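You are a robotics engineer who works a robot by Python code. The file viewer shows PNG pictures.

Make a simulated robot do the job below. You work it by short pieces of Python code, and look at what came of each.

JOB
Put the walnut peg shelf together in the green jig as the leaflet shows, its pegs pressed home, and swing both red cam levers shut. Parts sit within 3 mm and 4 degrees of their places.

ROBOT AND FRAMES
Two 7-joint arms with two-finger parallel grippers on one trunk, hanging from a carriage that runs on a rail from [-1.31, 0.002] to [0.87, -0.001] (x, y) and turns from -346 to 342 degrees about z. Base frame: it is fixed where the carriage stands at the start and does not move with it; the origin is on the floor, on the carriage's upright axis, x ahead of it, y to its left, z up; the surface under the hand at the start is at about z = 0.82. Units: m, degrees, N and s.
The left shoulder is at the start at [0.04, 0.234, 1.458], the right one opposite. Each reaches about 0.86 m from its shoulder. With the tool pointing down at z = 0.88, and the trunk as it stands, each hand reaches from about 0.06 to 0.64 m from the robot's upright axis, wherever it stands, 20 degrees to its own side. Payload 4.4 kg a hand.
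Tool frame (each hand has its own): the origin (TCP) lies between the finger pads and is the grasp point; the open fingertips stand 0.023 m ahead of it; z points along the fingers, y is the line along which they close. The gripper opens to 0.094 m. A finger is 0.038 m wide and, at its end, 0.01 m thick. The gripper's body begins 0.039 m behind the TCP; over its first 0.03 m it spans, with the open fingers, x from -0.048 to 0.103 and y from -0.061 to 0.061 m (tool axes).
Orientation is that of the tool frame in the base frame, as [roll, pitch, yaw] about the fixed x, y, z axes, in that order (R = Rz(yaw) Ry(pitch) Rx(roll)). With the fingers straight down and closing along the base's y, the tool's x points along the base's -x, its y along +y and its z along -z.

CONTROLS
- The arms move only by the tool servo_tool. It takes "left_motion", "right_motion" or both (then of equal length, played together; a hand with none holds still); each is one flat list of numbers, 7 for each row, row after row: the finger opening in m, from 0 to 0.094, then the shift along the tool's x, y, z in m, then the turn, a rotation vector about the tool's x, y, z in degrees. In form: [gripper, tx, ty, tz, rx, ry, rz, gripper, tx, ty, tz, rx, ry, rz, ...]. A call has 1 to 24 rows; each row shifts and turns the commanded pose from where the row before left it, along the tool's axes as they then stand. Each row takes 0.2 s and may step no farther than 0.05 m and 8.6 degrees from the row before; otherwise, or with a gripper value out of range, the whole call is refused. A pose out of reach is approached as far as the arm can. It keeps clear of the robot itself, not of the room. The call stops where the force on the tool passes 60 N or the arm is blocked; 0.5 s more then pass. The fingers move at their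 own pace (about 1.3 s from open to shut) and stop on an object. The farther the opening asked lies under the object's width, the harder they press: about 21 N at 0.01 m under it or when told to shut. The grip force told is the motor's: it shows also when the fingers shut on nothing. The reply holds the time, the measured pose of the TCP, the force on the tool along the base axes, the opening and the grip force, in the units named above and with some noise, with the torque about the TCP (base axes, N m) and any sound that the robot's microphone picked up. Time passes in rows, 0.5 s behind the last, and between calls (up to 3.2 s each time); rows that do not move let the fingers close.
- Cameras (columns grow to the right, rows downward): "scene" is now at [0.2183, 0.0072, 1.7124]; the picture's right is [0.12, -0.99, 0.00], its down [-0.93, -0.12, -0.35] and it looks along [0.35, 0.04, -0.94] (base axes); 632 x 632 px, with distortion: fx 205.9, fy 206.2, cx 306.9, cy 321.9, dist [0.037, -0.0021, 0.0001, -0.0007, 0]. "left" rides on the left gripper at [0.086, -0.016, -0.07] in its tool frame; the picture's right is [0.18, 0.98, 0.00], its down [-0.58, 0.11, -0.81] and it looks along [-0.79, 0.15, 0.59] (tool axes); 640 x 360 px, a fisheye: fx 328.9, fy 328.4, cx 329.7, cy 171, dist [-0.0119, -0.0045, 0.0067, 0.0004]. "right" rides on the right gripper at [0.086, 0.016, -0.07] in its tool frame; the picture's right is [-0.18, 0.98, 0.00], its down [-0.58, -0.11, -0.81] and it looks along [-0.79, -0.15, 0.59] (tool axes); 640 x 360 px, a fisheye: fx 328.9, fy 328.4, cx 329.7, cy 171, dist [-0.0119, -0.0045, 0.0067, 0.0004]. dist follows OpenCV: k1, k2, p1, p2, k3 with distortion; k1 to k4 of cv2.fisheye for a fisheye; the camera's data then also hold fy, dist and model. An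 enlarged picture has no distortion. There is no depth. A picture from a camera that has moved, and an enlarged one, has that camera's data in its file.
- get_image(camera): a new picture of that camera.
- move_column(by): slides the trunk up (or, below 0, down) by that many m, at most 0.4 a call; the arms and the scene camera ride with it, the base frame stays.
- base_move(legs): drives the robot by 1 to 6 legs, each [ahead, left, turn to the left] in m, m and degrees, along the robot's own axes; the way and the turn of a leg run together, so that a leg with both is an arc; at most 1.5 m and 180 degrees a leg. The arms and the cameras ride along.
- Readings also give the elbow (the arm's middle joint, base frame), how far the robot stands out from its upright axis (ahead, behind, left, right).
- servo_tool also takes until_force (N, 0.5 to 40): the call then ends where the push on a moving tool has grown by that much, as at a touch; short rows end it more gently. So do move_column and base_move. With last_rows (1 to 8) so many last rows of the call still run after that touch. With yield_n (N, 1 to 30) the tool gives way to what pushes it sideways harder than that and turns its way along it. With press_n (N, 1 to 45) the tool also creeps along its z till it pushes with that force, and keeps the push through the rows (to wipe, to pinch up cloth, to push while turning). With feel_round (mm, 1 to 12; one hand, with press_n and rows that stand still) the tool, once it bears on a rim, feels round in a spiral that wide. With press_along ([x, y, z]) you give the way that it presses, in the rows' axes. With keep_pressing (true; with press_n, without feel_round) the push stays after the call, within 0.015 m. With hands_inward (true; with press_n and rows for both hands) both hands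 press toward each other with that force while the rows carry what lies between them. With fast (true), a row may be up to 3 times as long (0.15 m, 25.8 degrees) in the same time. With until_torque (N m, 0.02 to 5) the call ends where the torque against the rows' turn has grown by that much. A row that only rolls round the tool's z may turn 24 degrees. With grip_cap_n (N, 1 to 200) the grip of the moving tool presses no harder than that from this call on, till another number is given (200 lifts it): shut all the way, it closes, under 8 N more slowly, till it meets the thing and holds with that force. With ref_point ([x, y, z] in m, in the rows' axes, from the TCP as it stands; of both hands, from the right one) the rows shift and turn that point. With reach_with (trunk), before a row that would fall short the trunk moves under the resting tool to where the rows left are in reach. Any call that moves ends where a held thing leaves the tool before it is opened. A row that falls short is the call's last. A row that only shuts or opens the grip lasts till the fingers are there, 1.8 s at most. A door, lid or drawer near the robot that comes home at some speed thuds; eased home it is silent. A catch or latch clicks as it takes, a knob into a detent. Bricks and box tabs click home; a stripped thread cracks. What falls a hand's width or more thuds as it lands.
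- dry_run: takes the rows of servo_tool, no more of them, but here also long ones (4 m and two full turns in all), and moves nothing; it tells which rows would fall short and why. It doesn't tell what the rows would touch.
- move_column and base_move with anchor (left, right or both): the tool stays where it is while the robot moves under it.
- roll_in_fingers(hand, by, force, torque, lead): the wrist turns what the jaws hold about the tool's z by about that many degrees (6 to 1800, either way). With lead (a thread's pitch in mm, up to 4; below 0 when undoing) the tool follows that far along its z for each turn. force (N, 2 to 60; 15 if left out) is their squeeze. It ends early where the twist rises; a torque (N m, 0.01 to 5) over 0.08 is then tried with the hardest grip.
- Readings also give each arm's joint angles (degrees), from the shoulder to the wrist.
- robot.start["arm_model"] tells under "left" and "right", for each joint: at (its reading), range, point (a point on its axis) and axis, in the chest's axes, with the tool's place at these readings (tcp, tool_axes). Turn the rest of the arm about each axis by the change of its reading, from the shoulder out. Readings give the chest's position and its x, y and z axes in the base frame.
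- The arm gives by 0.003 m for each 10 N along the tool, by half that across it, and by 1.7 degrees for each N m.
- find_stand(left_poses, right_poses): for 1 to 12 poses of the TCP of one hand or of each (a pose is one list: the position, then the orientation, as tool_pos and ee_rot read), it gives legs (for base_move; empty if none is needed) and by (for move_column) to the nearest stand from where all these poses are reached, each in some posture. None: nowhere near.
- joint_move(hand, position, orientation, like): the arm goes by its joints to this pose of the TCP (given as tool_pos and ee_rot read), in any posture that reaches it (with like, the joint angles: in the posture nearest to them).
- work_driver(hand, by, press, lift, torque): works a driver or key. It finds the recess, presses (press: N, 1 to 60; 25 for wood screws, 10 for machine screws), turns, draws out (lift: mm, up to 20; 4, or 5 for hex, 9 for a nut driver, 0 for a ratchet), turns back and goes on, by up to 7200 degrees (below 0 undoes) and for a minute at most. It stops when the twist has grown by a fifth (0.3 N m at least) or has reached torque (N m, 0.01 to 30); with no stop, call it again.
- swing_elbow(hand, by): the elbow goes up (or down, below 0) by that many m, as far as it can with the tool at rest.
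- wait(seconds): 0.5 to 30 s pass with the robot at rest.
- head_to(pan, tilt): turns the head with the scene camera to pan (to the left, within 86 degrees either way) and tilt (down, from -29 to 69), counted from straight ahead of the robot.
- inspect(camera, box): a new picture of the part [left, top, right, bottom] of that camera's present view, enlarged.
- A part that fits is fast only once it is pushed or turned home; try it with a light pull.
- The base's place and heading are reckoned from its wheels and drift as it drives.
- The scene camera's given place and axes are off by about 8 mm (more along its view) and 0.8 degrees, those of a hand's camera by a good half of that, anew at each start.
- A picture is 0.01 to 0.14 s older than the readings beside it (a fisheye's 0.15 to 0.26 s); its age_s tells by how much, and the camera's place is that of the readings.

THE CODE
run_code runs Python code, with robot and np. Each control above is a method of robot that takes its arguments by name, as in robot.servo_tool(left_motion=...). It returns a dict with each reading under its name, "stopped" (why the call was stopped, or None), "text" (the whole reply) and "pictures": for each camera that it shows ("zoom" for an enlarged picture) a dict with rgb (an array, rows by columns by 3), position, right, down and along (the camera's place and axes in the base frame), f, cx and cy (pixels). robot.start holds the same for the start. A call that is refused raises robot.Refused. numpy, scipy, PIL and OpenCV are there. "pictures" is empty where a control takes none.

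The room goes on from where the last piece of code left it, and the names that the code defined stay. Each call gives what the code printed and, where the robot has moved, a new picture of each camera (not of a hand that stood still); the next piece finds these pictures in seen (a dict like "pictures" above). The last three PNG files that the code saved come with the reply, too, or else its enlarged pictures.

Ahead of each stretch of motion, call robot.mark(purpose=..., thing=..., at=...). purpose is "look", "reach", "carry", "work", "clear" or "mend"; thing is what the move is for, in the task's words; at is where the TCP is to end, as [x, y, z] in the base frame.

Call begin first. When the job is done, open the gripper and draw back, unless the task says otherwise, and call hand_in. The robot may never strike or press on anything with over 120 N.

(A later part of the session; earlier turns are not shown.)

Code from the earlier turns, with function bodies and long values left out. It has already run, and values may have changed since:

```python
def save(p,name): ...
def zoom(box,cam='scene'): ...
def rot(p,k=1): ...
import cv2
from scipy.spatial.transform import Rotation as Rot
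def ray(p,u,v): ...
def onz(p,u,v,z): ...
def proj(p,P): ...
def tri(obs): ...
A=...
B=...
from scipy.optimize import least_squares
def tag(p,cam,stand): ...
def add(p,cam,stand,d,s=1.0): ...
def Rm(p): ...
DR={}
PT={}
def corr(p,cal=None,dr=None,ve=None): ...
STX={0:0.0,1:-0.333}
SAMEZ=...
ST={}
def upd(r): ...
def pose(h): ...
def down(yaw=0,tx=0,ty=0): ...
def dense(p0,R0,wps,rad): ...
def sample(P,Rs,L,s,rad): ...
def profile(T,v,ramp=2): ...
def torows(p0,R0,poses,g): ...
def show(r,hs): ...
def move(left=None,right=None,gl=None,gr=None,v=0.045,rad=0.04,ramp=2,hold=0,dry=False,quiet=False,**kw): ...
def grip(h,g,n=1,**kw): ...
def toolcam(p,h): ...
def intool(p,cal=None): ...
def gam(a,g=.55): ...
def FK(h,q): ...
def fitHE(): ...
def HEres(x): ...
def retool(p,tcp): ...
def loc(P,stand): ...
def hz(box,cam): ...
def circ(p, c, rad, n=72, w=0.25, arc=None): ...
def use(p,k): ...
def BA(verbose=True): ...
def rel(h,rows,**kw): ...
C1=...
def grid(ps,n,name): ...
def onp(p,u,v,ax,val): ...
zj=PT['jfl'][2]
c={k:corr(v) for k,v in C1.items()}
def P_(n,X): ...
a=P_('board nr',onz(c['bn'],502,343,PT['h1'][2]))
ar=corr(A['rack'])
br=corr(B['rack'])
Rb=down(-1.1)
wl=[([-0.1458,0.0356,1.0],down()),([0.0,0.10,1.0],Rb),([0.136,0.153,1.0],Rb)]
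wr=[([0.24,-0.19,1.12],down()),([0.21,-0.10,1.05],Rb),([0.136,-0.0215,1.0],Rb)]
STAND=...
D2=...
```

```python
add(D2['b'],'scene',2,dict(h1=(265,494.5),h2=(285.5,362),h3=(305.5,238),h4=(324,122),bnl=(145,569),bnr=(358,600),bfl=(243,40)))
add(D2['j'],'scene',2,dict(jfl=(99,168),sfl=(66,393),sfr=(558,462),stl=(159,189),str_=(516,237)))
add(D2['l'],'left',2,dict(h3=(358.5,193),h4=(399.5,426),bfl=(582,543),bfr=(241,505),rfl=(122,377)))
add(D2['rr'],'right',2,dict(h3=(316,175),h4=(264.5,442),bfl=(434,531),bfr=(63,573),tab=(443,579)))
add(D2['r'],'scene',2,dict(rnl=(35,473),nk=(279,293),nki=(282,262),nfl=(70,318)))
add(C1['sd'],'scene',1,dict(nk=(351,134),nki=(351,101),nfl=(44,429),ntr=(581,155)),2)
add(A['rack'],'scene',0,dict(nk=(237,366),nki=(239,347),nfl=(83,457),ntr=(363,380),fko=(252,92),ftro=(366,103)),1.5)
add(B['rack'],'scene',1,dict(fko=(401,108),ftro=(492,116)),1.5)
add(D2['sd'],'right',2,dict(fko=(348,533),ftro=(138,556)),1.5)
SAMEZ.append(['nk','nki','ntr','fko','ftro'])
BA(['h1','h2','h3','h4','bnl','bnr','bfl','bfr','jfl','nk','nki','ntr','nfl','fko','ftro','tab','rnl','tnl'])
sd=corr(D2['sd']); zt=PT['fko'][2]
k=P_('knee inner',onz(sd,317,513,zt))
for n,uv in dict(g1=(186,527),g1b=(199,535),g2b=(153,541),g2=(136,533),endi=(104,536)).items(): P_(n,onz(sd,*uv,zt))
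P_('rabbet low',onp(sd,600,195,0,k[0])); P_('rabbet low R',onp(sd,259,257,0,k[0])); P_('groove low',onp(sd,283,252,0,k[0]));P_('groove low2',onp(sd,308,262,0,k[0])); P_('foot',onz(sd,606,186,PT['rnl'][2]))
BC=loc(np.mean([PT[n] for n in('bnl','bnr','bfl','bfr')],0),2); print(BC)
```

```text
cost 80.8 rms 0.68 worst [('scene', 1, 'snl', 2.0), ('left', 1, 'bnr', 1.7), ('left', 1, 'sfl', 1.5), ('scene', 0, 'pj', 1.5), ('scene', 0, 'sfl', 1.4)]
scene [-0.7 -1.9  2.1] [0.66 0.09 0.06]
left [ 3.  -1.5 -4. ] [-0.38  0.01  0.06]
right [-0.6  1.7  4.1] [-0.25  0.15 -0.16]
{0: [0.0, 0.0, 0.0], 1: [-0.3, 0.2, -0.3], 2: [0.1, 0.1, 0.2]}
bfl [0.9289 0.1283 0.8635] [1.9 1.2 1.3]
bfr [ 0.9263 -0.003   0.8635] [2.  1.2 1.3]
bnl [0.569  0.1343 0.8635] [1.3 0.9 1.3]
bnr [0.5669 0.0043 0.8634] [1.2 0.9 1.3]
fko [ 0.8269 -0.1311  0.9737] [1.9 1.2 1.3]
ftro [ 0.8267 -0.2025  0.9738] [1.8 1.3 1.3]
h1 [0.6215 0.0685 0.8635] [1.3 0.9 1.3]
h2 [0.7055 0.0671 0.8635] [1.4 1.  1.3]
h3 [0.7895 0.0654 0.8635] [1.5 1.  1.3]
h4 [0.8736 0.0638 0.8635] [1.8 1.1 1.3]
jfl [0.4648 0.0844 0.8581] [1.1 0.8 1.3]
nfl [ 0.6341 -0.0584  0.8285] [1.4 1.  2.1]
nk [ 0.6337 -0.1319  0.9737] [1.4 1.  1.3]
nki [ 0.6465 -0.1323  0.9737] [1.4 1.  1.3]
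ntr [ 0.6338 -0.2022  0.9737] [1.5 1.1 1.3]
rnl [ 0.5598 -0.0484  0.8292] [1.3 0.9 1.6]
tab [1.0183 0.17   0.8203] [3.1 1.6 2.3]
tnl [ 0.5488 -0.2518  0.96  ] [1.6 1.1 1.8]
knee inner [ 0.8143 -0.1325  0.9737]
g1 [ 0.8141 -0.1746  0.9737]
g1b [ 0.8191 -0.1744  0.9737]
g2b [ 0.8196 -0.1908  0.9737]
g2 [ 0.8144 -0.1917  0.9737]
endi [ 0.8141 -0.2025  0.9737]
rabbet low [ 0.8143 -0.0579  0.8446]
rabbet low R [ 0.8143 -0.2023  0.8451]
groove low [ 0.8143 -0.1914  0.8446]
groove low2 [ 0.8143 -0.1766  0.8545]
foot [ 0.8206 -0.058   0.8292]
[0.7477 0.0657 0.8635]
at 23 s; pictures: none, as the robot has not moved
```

```python
yb=-1.05; e=Rot.from_euler('z',yb,degrees=True).apply([0,1,0]); c0=np.r_[BC[:2],0.8695]
wl=[(c0+e*0.0803,down(yb,-0.7))]; wr=[(c0-e*0.0803,down(yb,0.7))]
move(left=[(c0+e*0.070,down(yb,-0.7))],right=[(c0-e*0.070,down(yb,0.7))],dry=True)
if 'every row' in move(left=wl,right=wr,dry=True):
    r=move(left=wl,right=wr,v=0.035,hold=1)
    grid([hz([180,20,400,200],'left'),hz([260,10,480,190],'right')],2,'a.png')
```

```text
5 rows; every row is in reach
5 rows; every row is in reach
t 25.1 stopped: None
  left [0.7495, 0.1467, 0.8679] [-179.6, 0.0, 178.8] F [0.1, 0.5, 0.0] T [0.0, 0.01, 0.0] w 0.0 16.6 elb [0.5357, 0.3527, 1.171] q [34.3, 22.8, -70.6, 70.5, 43.4, -68.5, 46.6]
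  right [0.7451, -0.0159, 0.8712] [179.7, 0.2, 179.1] F [0.3, -0.2, 0.1] T [0.0, 0.0, 0.01] w 0.0 16.4 elb [0.5166, -0.2234, 1.1331] q [27.6, 2.6, -54.5, 60.7, 24.4, -76.5, 45.7]
  > left joints allow a turn about the tool's z of: [240.0, -170.0]
  > right joints allow a turn about the tool's z of: [120.0, -240.0]
  out [0.518, 0.094, 0.434, 0.309] chest [0.2853, -0.0008, 1.458]
at 25 s; pictures: scene, right, left, a.png
```

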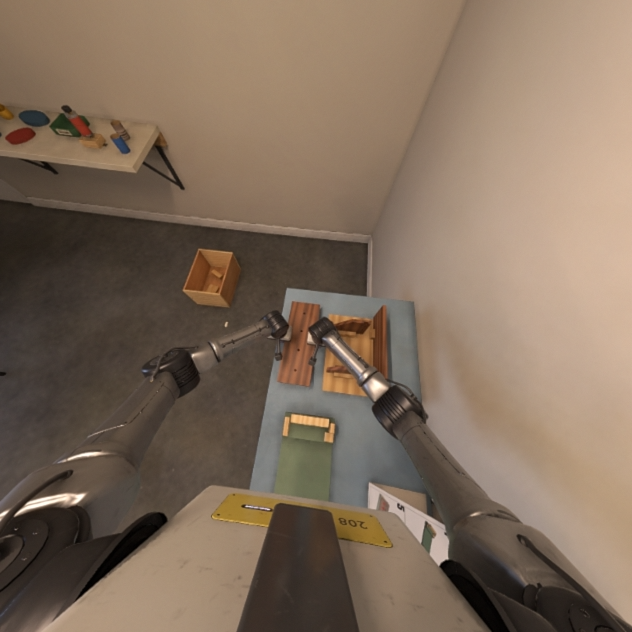

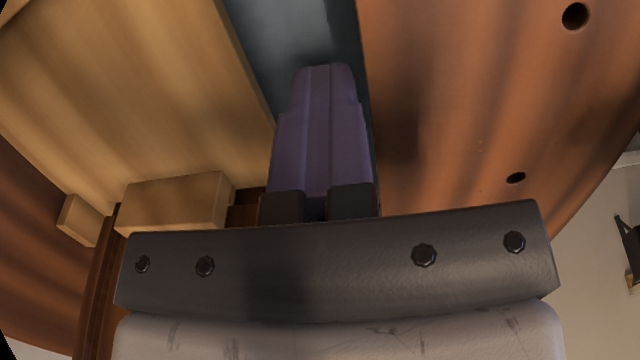

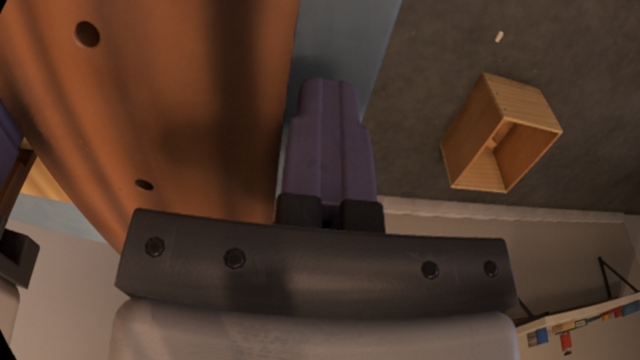

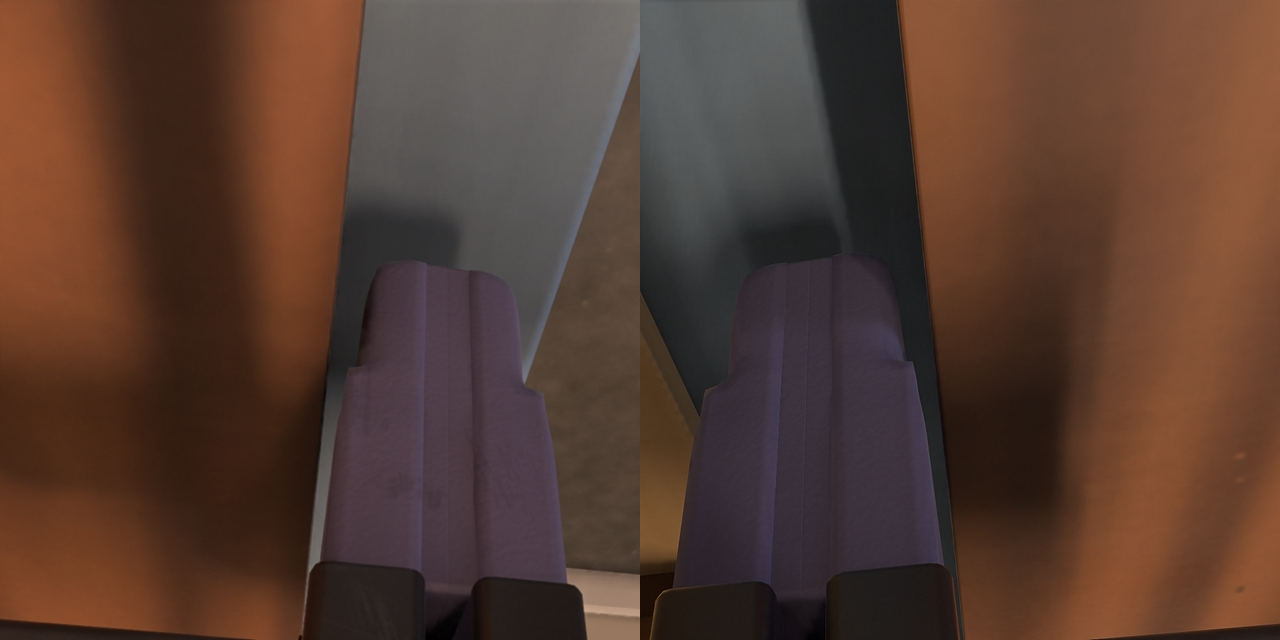

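```python
def holec(p,P,rad=0.005):
    # centre of a dark hole near the projection of P, on the plane z=P[2]
    q=corr(p); s=0.0001; n=241; g=(np.arange(n)-n//2)*s; X,Y=np.meshgrid(g,g,indexing='ij')
    uv=proj(q,np.stack([P[0]+X.ravel(),P[1]+Y.ravel(),np.full(n*n,P[2])],1)).reshape(n,n,2).astype(np.float32)
    im=cv2.remap(p['rgb'],uv[...,0],uv[...,1],cv2.INTER_LINEAR); a=cv2.GaussianBlur(im[...,0].astype(float),(0,0),2)
    m=a<np.median(a)*.62; ii,jj=np.nonzero(m); c=(jj.mean(),ii.mean())
    for it in range(2):
        e=circ({'rgb':im},c,rad/s,w=.3 if it==0 else .15); f=least_squares(lambda x:np.linalg.norm(e-x[:2],axis=1)-x[2],[*c,rad/s],loss='cauchy',f_scale=1.5); c=f.x[:2]
    C=np.array([P[0]+(c[1]-n//2)*s,P[1]+(c[0]-n//2)*s,P[2]]); return C,proj(q,C)[0],f.x[2]*s,im
def zat(P,cam,half=25):
    p=tag(robot.get_image(camera=cam)['pictures'][cam],cam,STAND); u,v=proj(corr(p),P)[0]; H,W=p['rgb'].shape[:2]
    return hz([max(0,int(u-half)),int(np.clip(v-half,0,H-12)),min(W,int(u+half)),int(np.clip(v+half,12,H))],cam)
def handerr(obs):
    A_=np.zeros((3,3));b=np.zeros(3)
    for p,uv,P in obs:
        o,d=ray(corr(p,ve=np.zeros(6)),*uv);M=np.eye(3)-np.outer(d,d);A_+=M;b+=M@(P-o)
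    return np.linalg.solve(A_,b)
for h in('left','right'):
    ob=[]
    for n in('h3','h4'):
        p=zat(PT[n],h); C,uv,rr,im=holec(p,PT[n]); ob.append((p,uv,PT[n])); print(n,(C-PT[n])*1000,rr)
    t,R,_=FK(h,ST[h+'_joint angles']); Cx=np.array(ST['chest axes']).T
    print(h,'true-read',handerr(ob)*1000,'given-read',(p['given']-p['tooled'])*1000,'FK-read',(Cx@t+ST['chest position']-ST[h+'_tool_pos'])*1000)
```

```text
h3 [-2.0551  1.6435  0.    ] 0.004816119205873351
h4 [-5.5656 -8.7711  0.    ] 0.004591947366465465
left true-read [-23.1356  15.7284  12.5787] given-read [-0.0996  0.3186 -0.0749] FK-read [-0.4079 -0.301   0.1421]
h3 [ 0.1842 -1.7292  0.    ] 0.004902270887978458
code29:7: RuntimeWarning: Mean of empty slice.
  m=a<np.median(a)*.62; ii,jj=np.nonzero(m); c=(jj.mean(),ii.mean())
numpy/_core/_methods.py:144: RuntimeWarning: invalid value encountered in scalar divide
  ret = ret.dtype.type(ret / rcount)
Traceback (most recent call last):
  File "code29", line 22, in <module>
    p=zat(PT[n],h); C,uv,rr,im=holec(p,PT[n]); ob.append((p,uv,PT[n])); print(n,(C-PT[n])*1000,rr)
                               ~~~~~^^^^^^^^^
  File "code29", line 9, in holec
    e=circ({'rgb':im},c,rad/s,w=.3 if it==0 else .15); f=least_squares(lambda x:np.linalg.norm(e-x[:2],axis=1)-x[2],[*c,rad/s],loss='cauchy',f_scale=1.5); c=f.x[:2]
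                                                         ~~~~~~~~~~~~~^^^^^^^^^^^^^^^^^^^^^^^^^^^^^^^^^^^^^^^^^^^^^^^^^^^^^^^^^^^^^^^^^^^^^^^^^^^^^^^^^^^
ValueError: Initial guess is outside of provided bounds
at 25 s; pictures: 116_zoom.png, 118_zoom.png, 120_zoom.png
```

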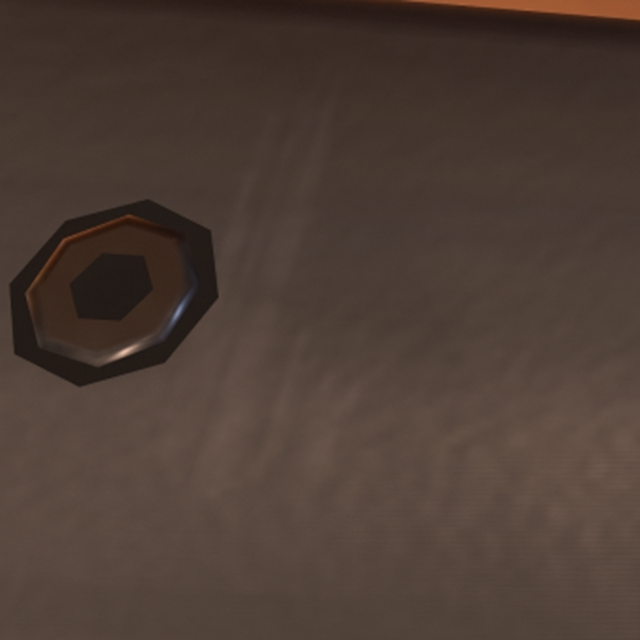

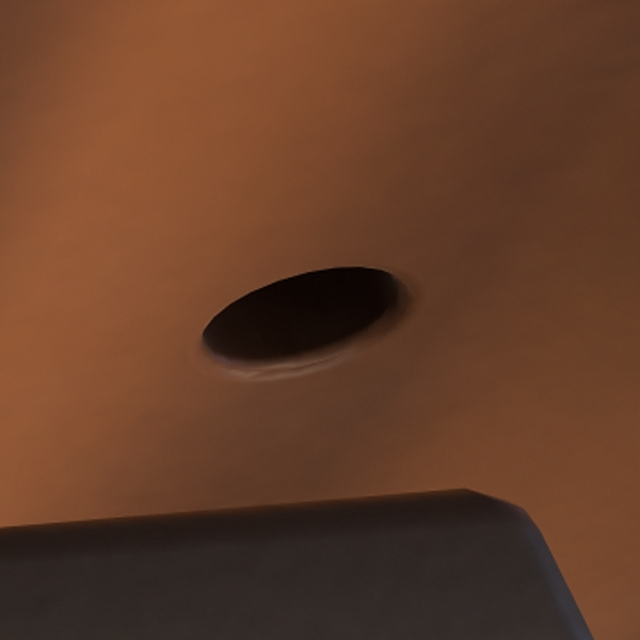

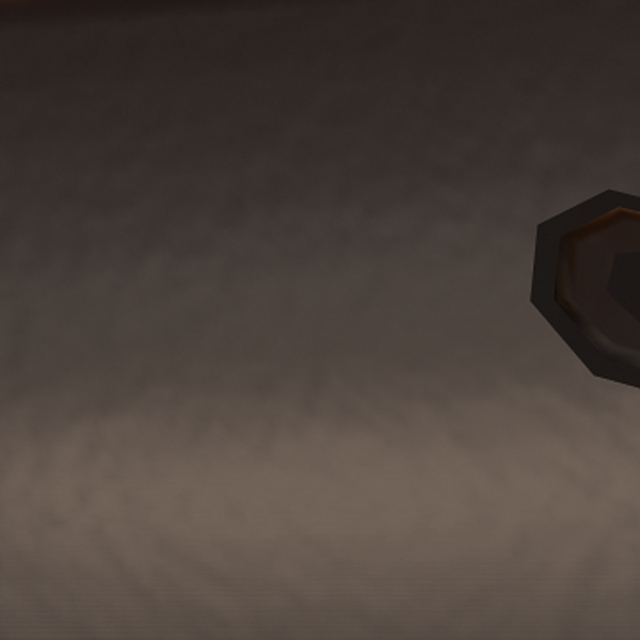

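```python
ims=[]
for h in('left','right'):
    ob=[]
    for n in('h2','h3'):
        p=zat(PT[n],h); C,uv,rr,im=holec(p,PT[n]); ob.append((p,uv,PT[n])); print(n,(C-PT[n])*1000,rr); ims.append(im)
    t,R,_=FK(h,ST[h+'_joint angles']); Cx=np.array(ST['chest axes']).T
    print(h,'true-read',handerr(ob)*1000,'given-read',(p['given']-p['tooled'])*1000,'FK-read',(Cx@t+ST['chest position']-ST[h+'_tool_pos'])*1000)
grid(ims,4,'a.png')
```

```text
h2 [-1.0884  1.812   0.    ] 0.004791775767936228
h3 [-2.0594  1.642   0.    ] 0.004810213240155263
left true-read [ 0.4571 -0.8525  0.9824] given-read [-0.0996  0.3186 -0.0749] FK-read [-0.4079 -0.301   0.1421]
h2 [-1.4623  0.4244  0.    ] 0.005052331976995411
h3 [ 0.1648 -1.7469  0.    ] 0.0048892091661575324
right true-read [ 3.1344  2.8473 -2.5266] given-read [ 0.1918  1.7603 -0.3348] FK-read [-0.2207  0.0604 -1.0194]
at 25 s; pictures: a.png
```

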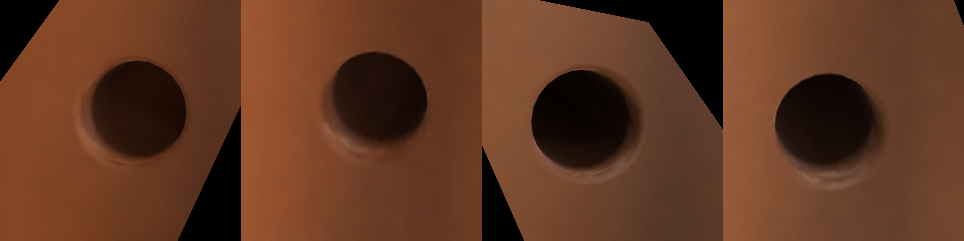

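```python
z=[0.0,0,0,0,0,0,0]*7
r=upd(robot.servo_tool(left_motion=z,right_motion=z,press_n=20,hands_inward=True)); show(r,['left','right'])
```

```text
t 26.7 stopped: None
  left [0.7498, 0.1392, 0.8692] [179.5, 0.0, 179.2] F [-2.4, 19.0, 2.8] T [0.21, -0.04, -0.1] w 0.0 16.6 elb [0.5363, 0.3451, 1.1677] q [34.4, 21.7, -70.8, 70.0, 42.4, -69.5, 47.7]
  right [0.7468, -0.0081, 0.8704] [-179.6, 0.1, 178.9] F [-2.6, -20.0, 7.8] T [-0.26, -0.03, 0.0] w 0.0 16.6 elb [0.5163, -0.2198, 1.1363] q [28.0, 1.3, -54.7, 59.1, 23.6, -76.8, 46.3]
  > left_mean force: [-1.37, 13.49, 2.07]
  > right_mean force: [-2.5, -14.74, 5.65]
  > left joints allow a turn about the tool's z of: [240.0, -160.0]
  > right joints allow a turn about the tool's z of: [100.0, -240.0]
  out [0.518, 0.094, 0.427, 0.306] chest [0.2852, -0.0009, 1.458]
at 27 s; pictures: scene, right, left
```

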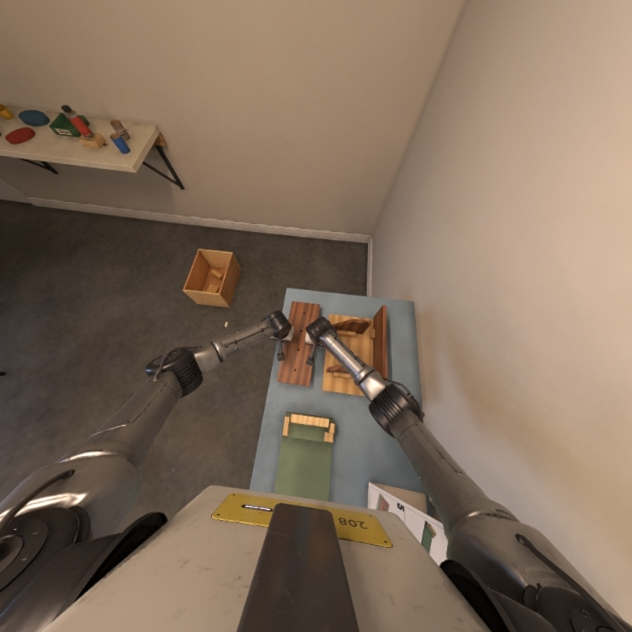

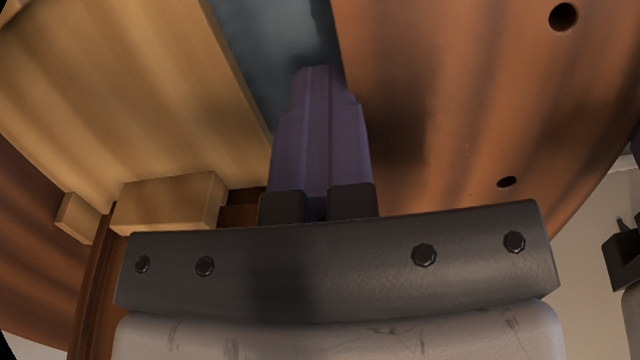

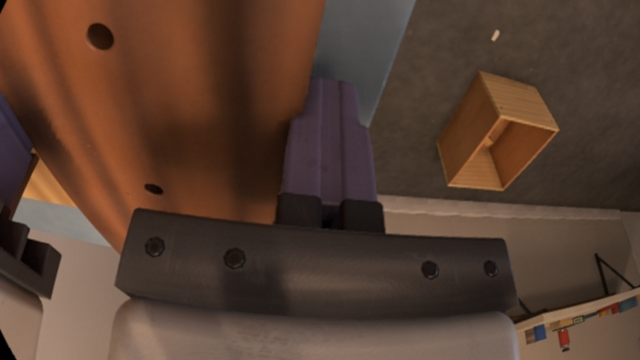

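```python
CR={'left':down(yb,-0.7),'right':down(yb,0.7)}
def both(steps,press=22,**kw):
    # steps: list of (dx,dy,dz,yaw) of the board's middle, base axes
    rows={'left':[],'right':[]}
    for s in steps:
        Z=Rot.from_euler('z',s[3] if len(s)>3 else 0,degrees=True)
        if len(s)>4: Z=Z*Rot.from_euler('y',s[4],degrees=True)
        for h in rows:
            rows[h]+=[0.0]+list(map(float,CR[h].inv().apply(s[:3])))+list(map(float,(CR[h].inv()*Z*CR[h]).as_rotvec(degrees=True))); CR[h]=Z*CR[h]
    r=upd(robot.servo_tool(left_motion=rows['left'],right_motion=rows['right'],press_n=press,hands_inward=True,ref_point=[0,0.074,0.013],**kw)); show(r,['left','right']); return r
robot.mark(purpose='carry',thing='walnut back board',at=[0.248,0.071,0.879])
r=both([(0,0,.003),(0,0,.004),(0,0,.004),(0,0,.003),(0,0,0),(0,0,0)])
def boardinhand():
    out={}
    for h in('left','right'):
        ob=[]
        for n,box in zip(('h2','h3'),{'left':([70,8,130,68],[128,165,178,205]),'right':([533,0,593,46],[481,160,531,200])}[h]):
            p=hz(box,h); a=cv2.GaussianBlur(p['rgb'][...,0].astype(float),(0,0),3); m=(a<np.median(a)*.66).astype(np.uint8)
            k,lab,stt,cen=cv2.connectedComponentsWithStats(m); i=min([i for i in range(1,k) if stt[i,4]>2000],key=lambda i:np.linalg.norm(cen[i]-320)); ob.append(ray(intool(p),*cen[i]))
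        o=ob[0][0]; d=[x[1]/x[1][2] for x in ob]; s=0.084/np.linalg.norm(d[0]-d[1]); out[h]=[o+x*s for x in d]; print(h,out[h])
    return out
bh0=boardinhand()
```

```text
t 28.2 stopped: None
  left [0.7498, 0.1401, 0.8801] [179.1, -0.1, 179.3] F [0.2, 21.9, -2.0] T [0.35, 0.03, -0.09] w 0.0 16.5 elb [0.5365, 0.3521, 1.1707] q [34.8, 22.6, -70.5, 72.7, 42.3, -71.6, 48.8]
  right [0.746, -0.0078, 0.8797] [-179.2, -0.1, 178.7] F [-0.8, -21.0, -2.2] T [-0.34, -0.04, 0.05] w 0.0 16.3 elb [0.5198, -0.2198, 1.1392] q [28.0, 1.8, -54.5, 61.5, 23.5, -79.0, 46.9]
  > left_mean force: [0.72, 21.14, -2.18]
  > right_mean force: [-0.49, -21.5, -2.68]
  > left joints allow a turn about the tool's z of: [240.0, -160.0]
  > right joints allow a turn about the tool's z of: [60.0, -240.0]
  out [0.518, 0.094, 0.433, 0.306] chest [0.2851, -0.0008, 1.458]
left [array([ 0.043 , -0.0737,  0.0049]), array([-0.041 , -0.074 ,  0.0049])]
right [array([0.0419, 0.0739, 0.0052]), array([-0.0421,  0.0744,  0.0052])]
at 28 s; pictures: scene, right, left, 133_zoom.png, 134_zoom.png, 135_zoom.png
```

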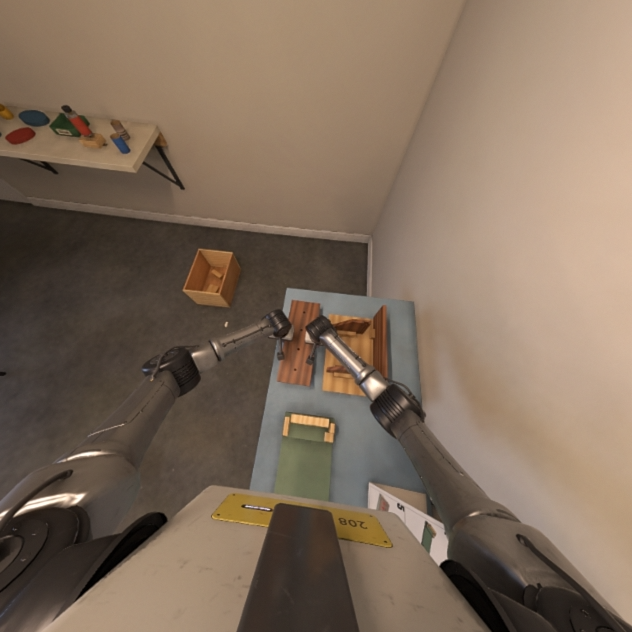

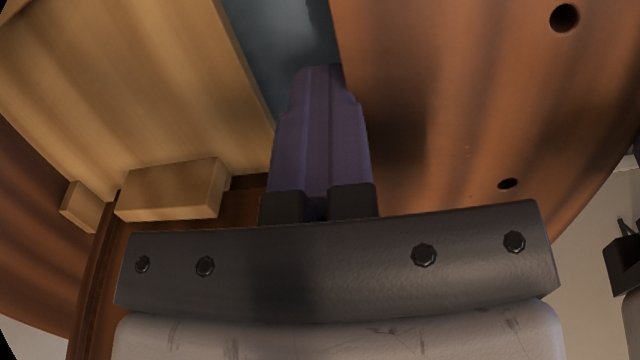

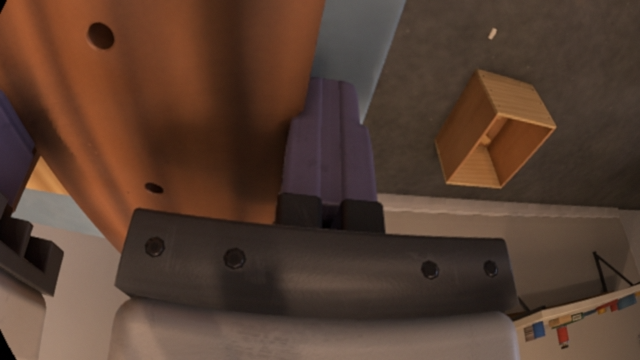

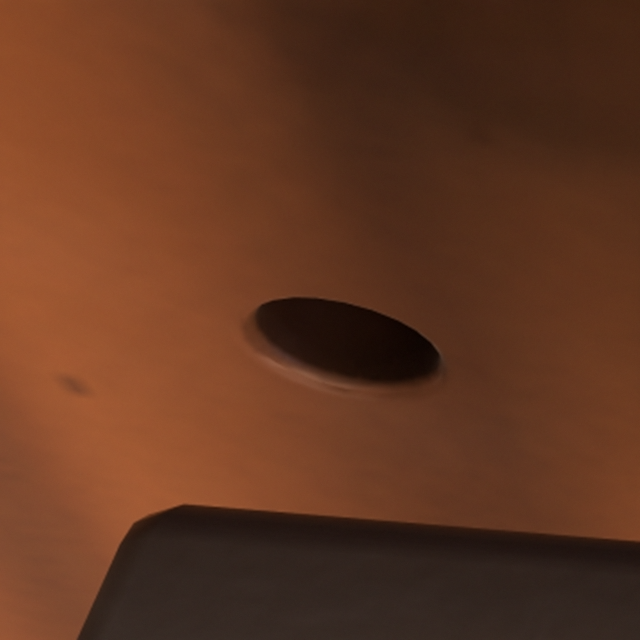

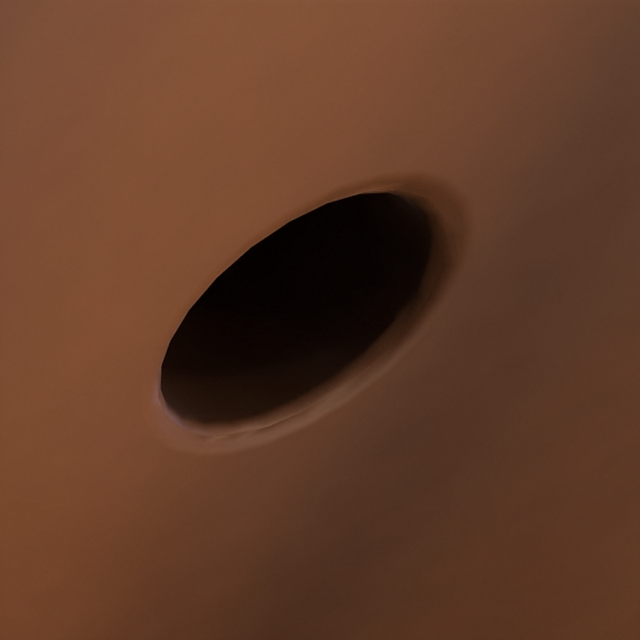

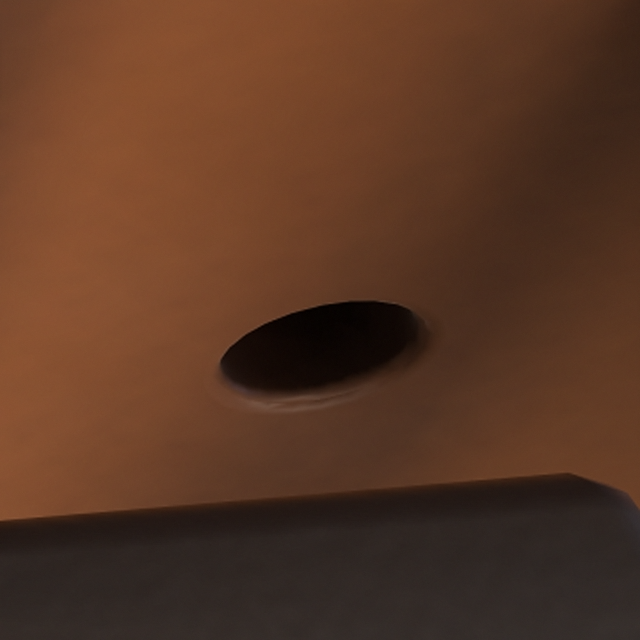

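```python
r=both([(0,0,.008),(0,0,.016),(0,0,.018),(0,0,.016),(0,0,.011),(0,0,.005)])
bh=boardinhand()
if not r['stopped'] and all(abs(bh[h][0][2]-bh0[h][0][2])<0.002 for h in bh):
    r=upd(robot.base_move(legs=[[-0.497,0,0]])); show(r,['left','right']); r=upd(robot.wait(seconds=0.5)); show(r,['left','right'])
    STAND=3; STX[3]=r['chest position'][0]; DR[3]=DR[2].copy()
    bh=boardinhand()
save(hz([265,275,375,415],'scene'),'a.png')
```

```text
t 29.8 stopped: None
  left [0.7494, 0.1408, 0.9531] [179.2, -0.1, 179.3] F [1.0, 21.2, -2.0] T [0.31, -0.01, -0.06] w 0.0 16.1 elb [0.5447, 0.3826, 1.1905] q [37.0, 27.3, -68.0, 86.5, 44.3, -81.6, 52.9]
  right [0.747, -0.0079, 0.9541] [-179.2, 0.0, 178.8] F [-0.1, -21.4, -3.0] T [-0.36, -0.01, 0.05] w 0.0 16.0 elb [0.5227, -0.242, 1.138] q [28.5, 4.9, -52.6, 76.9, 24.7, -92.0, 49.9]
  > left joints allow a turn about the tool's z of: [240.0, -160.0]
  > right joints allow a turn about the tool's z of: [100.0, -250.0]
  out [0.518, 0.094, 0.461, 0.321] chest [0.2852, -0.0008, 1.458]
left [array([ 0.043 , -0.0736,  0.005 ]), array([-0.041 , -0.0741,  0.005 ])]
right [array([0.0418, 0.0739, 0.0051]), array([-0.0422,  0.0743,  0.0051])]
t 33.0 stopped: None
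  left [0.2571, 0.1411, 0.9529] [179.2, -0.1, 179.5] F [-0.3, 21.7, -3.0] T [0.32, 0.0, -0.04] w 0.0 16.4 elb [0.0526, 0.3803, 1.1903] q [37.0, 27.3, -68.0, 86.5, 44.3, -81.7, 52.9]
  right [0.2537, -0.0055, 0.9556] [-179.4, -0.1, 179.1] F [-0.7, -21.4, -2.2] T [-0.37, 0.02, 0.09] w 0.0 16.7 elb [0.032, -0.2404, 1.1383] q [28.5, 5.0, -52.6, 76.8, 24.7, -91.9, 49.8]
  out [0.518, 0.094, 0.462, 0.321] chest [-0.2062, -0.0003, 1.4585]
t 33.5 stopped: None
  left [0.2568, 0.1408, 0.953] [179.2, -0.1, 179.5] F [1.2, 21.5, -2.6] T [0.32, 0.03, -0.05] w 0.0 16.2 elb [0.0526, 0.3803, 1.1903] q [37.0, 27.3, -68.0, 86.5, 44.3, -81.7, 52.9]
  right [0.2535, -0.0059, 0.9557] [-179.4, -0.1, 179.1] F [-0.2, -21.4, -2.2] T [-0.38, 0.03, 0.02] w 0.0 16.3 elb [0.0326, -0.2431, 1.1396] q [28.5, 4.9, -52.6, 76.8, 24.7, -91.9, 49.8]
  > left_mean force: [0.52, 20.92, -1.76]
  > right_mean force: [-0.26, -21.85, -2.07]
  out [0.518, 0.094, 0.461, 0.321] chest [-0.2065, -0.0004, 1.4585]
left [array([ 0.0431, -0.0734,  0.0045]), array([-0.0409, -0.074 ,  0.0045])]
right [array([0.0418, 0.074 , 0.0056]), array([-0.0422,  0.0743,  0.0056])]
at 33 s; pictures: scene, right, left, a.png
```

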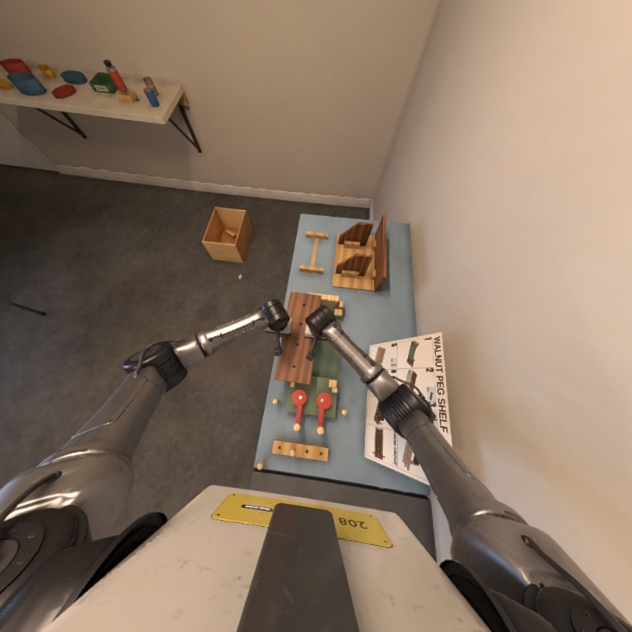

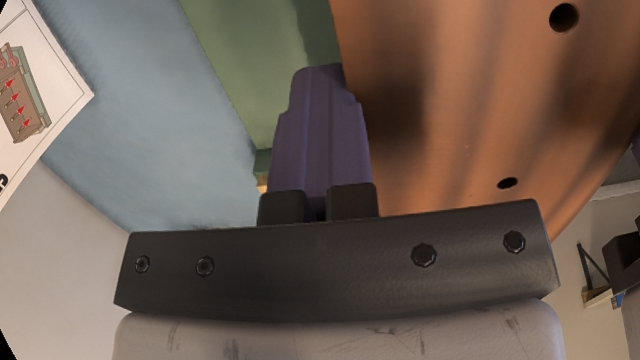

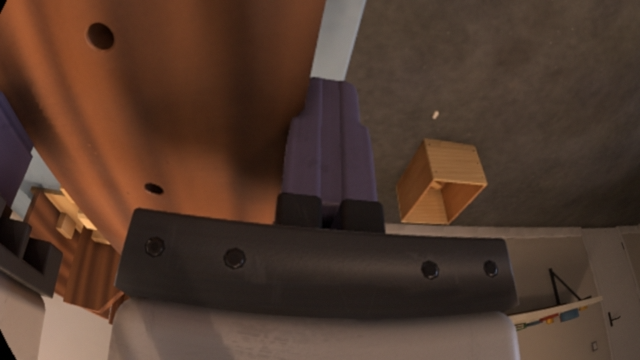

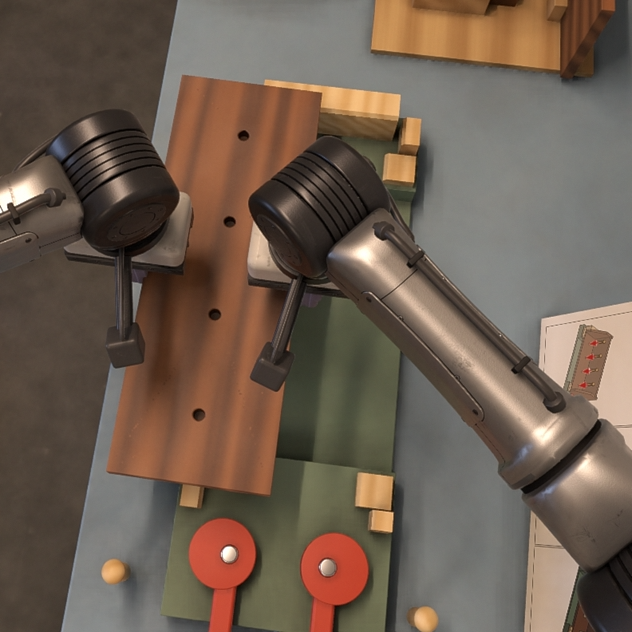

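```python
from scipy.ndimage import map_coordinates,gaussian_filter
def edgepts(q,A_,B_,w=8,n=15,sig=1.2):
    g=q.get('_g')
    if g is None: g=q['_g']=gaussian_filter(q['rgb'].astype(float),(sig,sig,0))
    t=np.linspace(0,1,n)[:,None]; uv=proj(q,np.array(A_)*(1-t)+np.array(B_)*t); d=uv[-1]-uv[0]; d/=np.linalg.norm(d); nn=np.array([-d[1],d[0]]); s=np.arange(-w,w+.01,.25); out=[]
    for c in uv:
        if not(w<c[0]<g.shape[1]-w and w<c[1]<g.shape[0]-w): continue
        pr=np.stack([map_coordinates(g[...,k],[c[1]+s*nn[1],c[0]+s*nn[0]],order=3,prefilter=False) for k in range(3)],1); gr=np.linalg.norm(np.gradient(pr,axis=0),axis=1); i=np.argmax(gr)
        if 1<i<len(s)-2: out.append(c+s[i]*nn)
    return np.array(out)
def overlay(q,segs=(),pts=(),g=1.0):
    a=np.ascontiguousarray(gam(q['rgb'],g))
    for A_,B_ in segs:
        uv=(proj(q,[A_,B_])*16).astype(int); cv2.line(a,tuple(map(int,uv[0])),tuple(map(int,uv[1])),(0,255,255),1,cv2.LINE_AA,4)
    for P in pts:
        u,v=(proj(q,P)[0] if len(P)==3 else P); cv2.circle(a,(int(u*16),int(v*16)),24,(0,255,0) if len(P)==2 else (0,0,255),-1,cv2.LINE_AA,4)
    return a
E3={'n':hz([270,365,345,440],'scene'),'f':hz([280,275,355,350],'scene')}
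for k,ns in(('n',['cl','cr','jnl','jnr','snr']),('f',['str_','rnl','stl'])): print(k,{n:proj(corr(E3[k]),PT[n])[0].round(0).tolist() for n in ns})
grid([E3['n'],E3['f']],2,'a.png')
```

```text
n {'cl': [260.0, 278.0], 'cr': [443.0, 302.0], 'jnl': [133.0, 390.0], 'jnr': [547.0, 447.0], 'snr': [570.0, 127.0]}
f {'str_': [495.0, 177.0], 'rnl': [439.0, 92.0], 'stl': [242.0, 149.0]}
at 33 s; pictures: a.png
```

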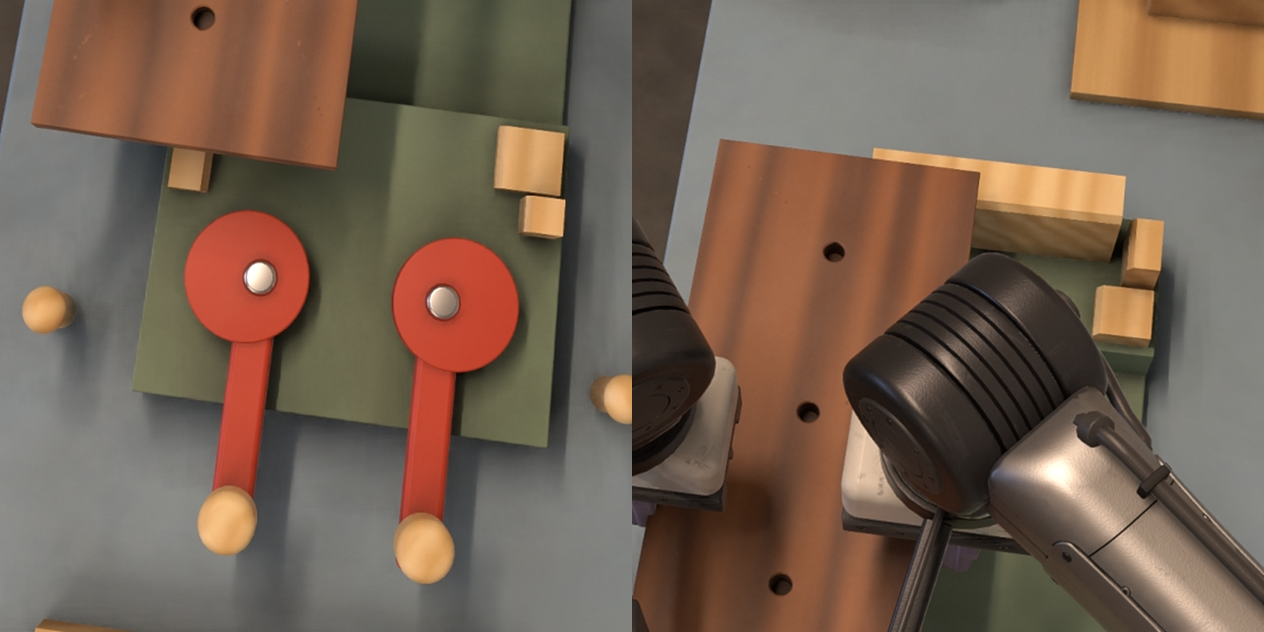

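```python
add(E3['n'],'scene',3,dict(cl=(259.5,277.5),cr=(442.5,301.5),jnl=(132,390),jnr=(547,447),snr=(568,126),pl=(45,309.5),knl=(227.5,521),knr=(425,549)))
add(E3['f'],'scene',3,dict(str_=(494,176),rnl=(438,92),stl=(241,148)))
add(B['pegs'],'scene',1,dict(knl=(294,276),knr=(433,296)),1.5)
BA(['cl','cr','knl','knr','jfl','stl','pl','pr','p4'])
BL,BW,BT=0.3597,0.1305,0.015
def boardfit(obs,z0,sz=0.001):
    M={'nl':(-BL/2,BW/2,0),'nr':(-BL/2,-BW/2,0),'fl':(BL/2,BW/2,0),'fr':(BL/2,-BW/2,0),1:(-.126,0,0),2:(-.042,0,0),3:(.042,0,0),4:(.126,0,0)}
    def f(x):
        R=Rot.from_rotvec(x[3:]); return np.concatenate([proj(corr(p),R.apply(M[k])+x[:3])[0]-uv for p,k,uv in obs]+[[(x[2]-z0)/sz,x[3]/.007,x[4]/.007]])
    s=least_squares(f,[.25,0,z0,0,0,0],x_scale=1e-3); print(s.x[:3],np.degrees(s.x[3:]),s.fun.round(1)); return s.x
x=boardfit([(E3['n'],'nl',(32,123)),(E3['n'],'nr',(336,165)),(E3['n'],1,(203,18)),(E3['f'],'fl',(88,139)),(E3['f'],'fr',(348,172)),(E3['f'],4,(202,252)),(E3['f'],3,(176,412)),(E3['f'],2,(148,584))],0.949)
```

```text
cost 84.4 rms 0.67 worst [('scene', 1, 'snl', 2.0), ('left', 1, 'bnr', 1.7), ('left', 1, 'sfl', 1.5), ('scene', 0, 'pj', 1.5), ('scene', 0, 'sfl', 1.4)]
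scene [-0.8 -2.   2.1] [0.66 0.1  0.06]
left [ 3.  -1.5 -4. ] [-0.37  0.01  0.06]
right [-0.6  1.7  4.1] [-0.25  0.14 -0.16]
{0: [0.0, 0.0, 0.0], 1: [-0.4, 0.2, -0.3], 2: [0.0, 0.2, 0.1], 3: [-0.2, 0.2, -0.5]}
cl [0.029  0.0334 0.8837] [1.3 1.  1.7]
cr [ 0.029  -0.0489  0.8837] [1.3 1.  1.7]
jfl [0.4647 0.0844 0.8581] [1.1 0.8 1.3]
knl [-0.0666  0.0331  0.9126] [1.5 1.1 6.1]
knr [-0.0673 -0.0491  0.907 ] [1.5 1.2 6.2]
p4 [-0.1974  0.1399  0.884 ] [1.6 1.3 1.4]
pl [0.0038 0.1262 0.8841] [1.3 1.1 1.4]
pr [-0.0005 -0.1318  0.8841] [1.3 1.  1.4]
stl [0.463  0.0568 0.9095] [1.1 0.8 1.3]
[0.2561 0.0683 0.9484] [ 0.0552  0.0343 -0.7829] [-0.6 -0.3 -0.1  1.6  0.3 -0.8 -0.1  0.4 -0.6 -0.6 -0.2 -0.1  0.3 -0.3
  0.9 -0.2 -0.6  0.1  0.1]
at 33 s; pictures: none, as the robot has not moved
```

```python
dx,dy,dz,dyaw=0.2475-x[0],-0.0033-x[1],0.892-x[2],-0.16-np.degrees(x[5])
a=np.array([.1,.22,.28,.22,.12,.06,0,0,0,0]); b=np.array([0,.02,.08,.16,.24,.24,.18,.08,0,0])
r=both([(dx*i,dy*i,dz*j,dyaw*i) for i,j in zip(a,b)])
E3b={'n':hz([280,350,350,420],'scene'),'f':hz([286,278,356,348],'scene')}
grid([E3b['n'],E3b['f']],2,'a.png')
```

```text
t 35.9 stopped: None
  left [0.2492, 0.0714, 0.8976] [179.2, -0.1, 179.9] F [-0.4, 22.5, -2.3] T [0.32, 0.03, -0.07] w 0.0 16.5 elb [0.0536, 0.3063, 1.1631] q [35.0, 15.6, -70.4, 73.1, 38.9, -76.8, 54.3]
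  right [0.2463, -0.0767, 0.8986] [-179.1, -0.2, 179.3] F [0.5, -22.4, -3.1] T [-0.36, -0.04, 0.02] w 0.0 16.5 elb [0.0029, -0.2857, 1.1293] q [24.3, 11.6, -50.8, 74.9, 25.4, -84.0, 44.1]
  > left_mean force: [0.26, 22.16, -2.48]
  > right_mean force: [-0.29, -21.92, -2.59]
  > left joints allow a turn about the tool's z of: [250.0, -150.0]
  > right joints allow a turn about the tool's z of: [60.0, -250.0]
  out [0.51, 0.094, 0.387, 0.369] chest [-0.2065, -0.0004, 1.4585]
at 36 s; pictures: scene, right, left, a.png
```

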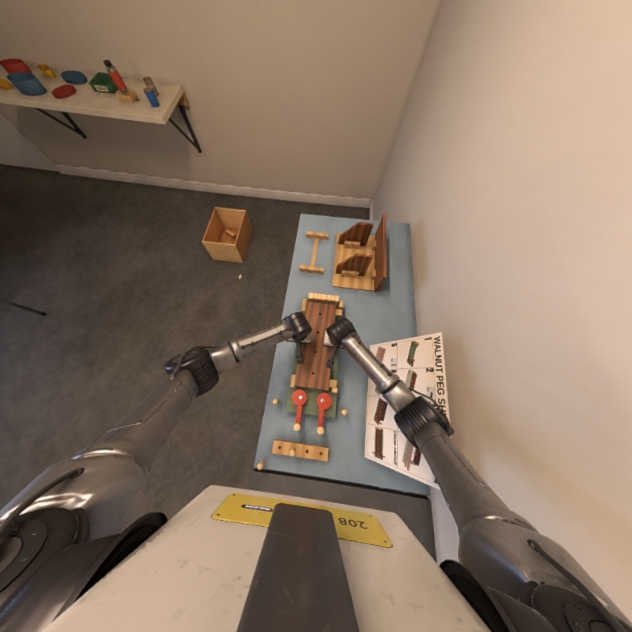

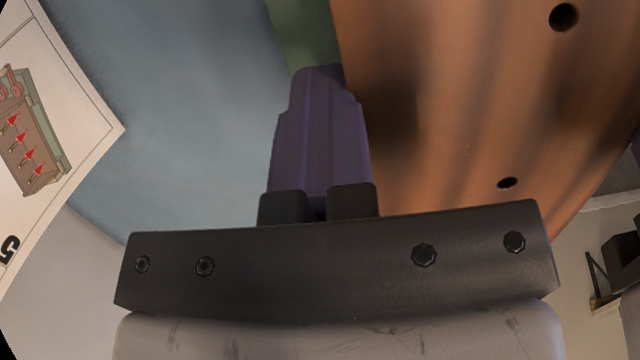

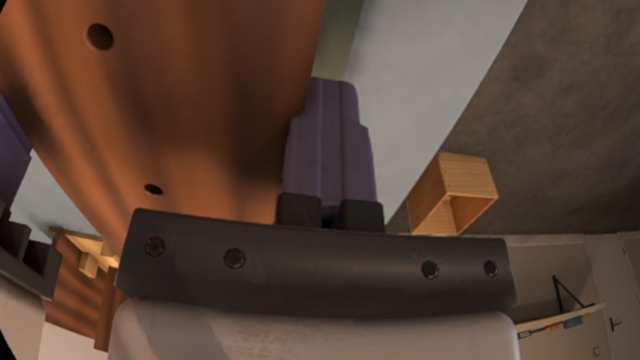

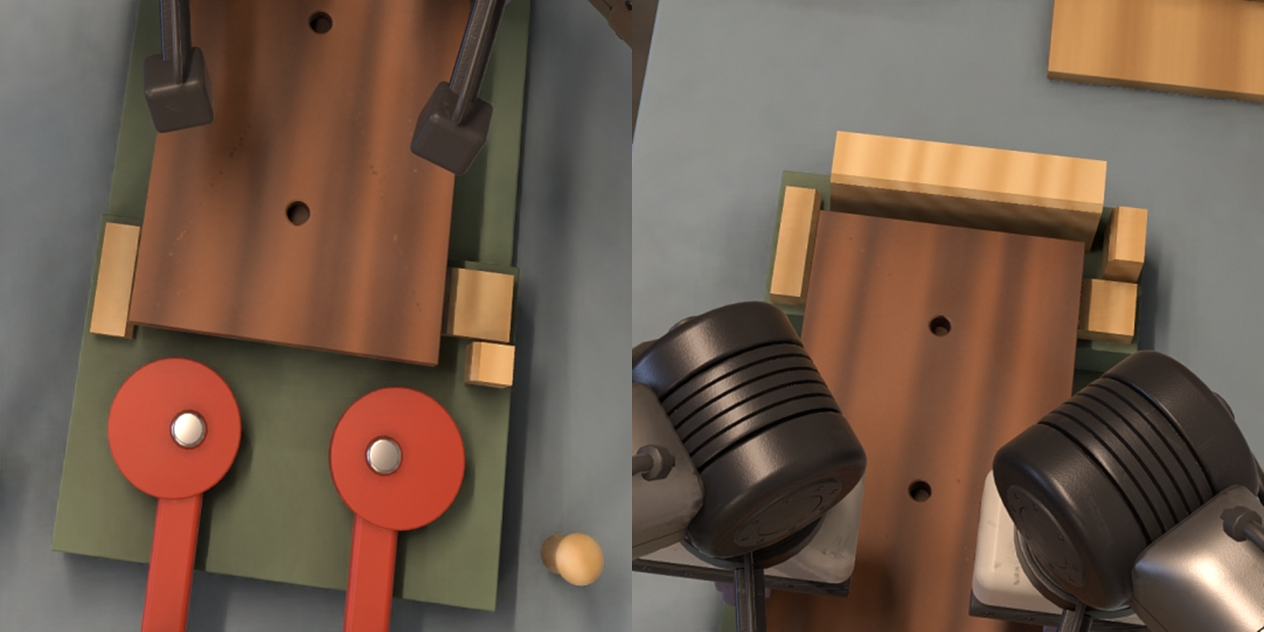

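```python
n_,f_=E3b['n'],E3b['f']
x=boardfit([(n_,'nl',(128,320)),(n_,'nr',(438,362)),(n_,1,(298,213)),(n_,2,(320,23)),(f_,'fl',(187,210)),(f_,'fr',(453,241)),(f_,4,(308.5,326)),(f_,3,(287.5,490.5))],0.8925)
cn,cf=corr(n_),corr(f_)
print('near rail top inner',onz(cn,124,336,.869),'block',onz(cn,455,334,.869),'far rail',onz(cf,170,296,.869),'far block',onz(cf,457,333,.869))
print(proj(cn,PT['cl']),proj(cf,PT['stl']),proj(cf,PT['str_']))
```

```text
[ 0.2479 -0.0029  0.8923] [-0.1319  0.0753 -0.4755] [ 0.9  0.6 -1.   1.5 -0.1 -0.8  0.7 -1.2  0.6 -0.1 -0.5  0.3 -0.9 -0.4
  0.3  0.  -0.2 -0.3  0.2]
near rail top inner [0.0636 0.0666 0.869 ] block [ 0.0822 -0.0755  0.869 ] far rail [0.3915 0.0651 0.869 ] far block [ 0.3893 -0.0777  0.869 ]
[[188.5182 429.8844]] [[204.7536 131.5415]] [[475.4052 161.3542]]
at 36 s; pictures: none, as the robot has not moved
```

```python
r=both([(-.0002,-.0002,-.003,.17),(-.0002,-.0002,-.004,.15),(0,0,-.004),(0,0,-.004),(0,0,-.003),(0,0,-.002),(0,0,-.001),(0,0,0)],until_force=7)
E3c={'n':hz([280,350,350,420],'scene'),'f':hz([286,278,356,348],'scene')}
grid([E3c['n'],E3c['f']],2,'a.png')
```

```text
t 37.7 stopped: stopped in row 7 (left hand): the force on the tool changed by as much as was asked; the commanded pose now lies on the row's line, as far along as the tool got
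  left [0.2482, 0.0721, 0.8803] [179.0, 0.1, -179.9] F [-0.1, 2.4, 0.6] T [0.03, -0.02, 0.0] w 0.0 16.3 elb [0.05, 0.2981, 1.1584] q [34.2, 14.4, -70.5, 69.7, 37.9, -74.4, 53.5]
  right [0.2467, -0.0784, 0.8818] [-178.9, -0.1, 179.6] F [-0.4, -1.2, 0.7] T [-0.03, -0.03, 0.01] w 0.0 16.7 elb [0.0065, -0.2785, 1.1263] q [24.2, 10.8, -51.2, 71.5, 24.8, -81.1, 43.1]
  > left joints allow a turn about the tool's z of: [250.0, -150.0]
  > right joints allow a turn about the tool's z of: [140.0, -240.0]
  > stopped in row 7 (left hand): the force on the tool changed by as much as was asked; the commanded pose now lies on the row's line, as far along as the tool got
  out [0.508, 0.094, 0.38, 0.364] chest [-0.2063, -0.0004, 1.4584]
at 38 s; pictures: scene, right, left, a.png
```

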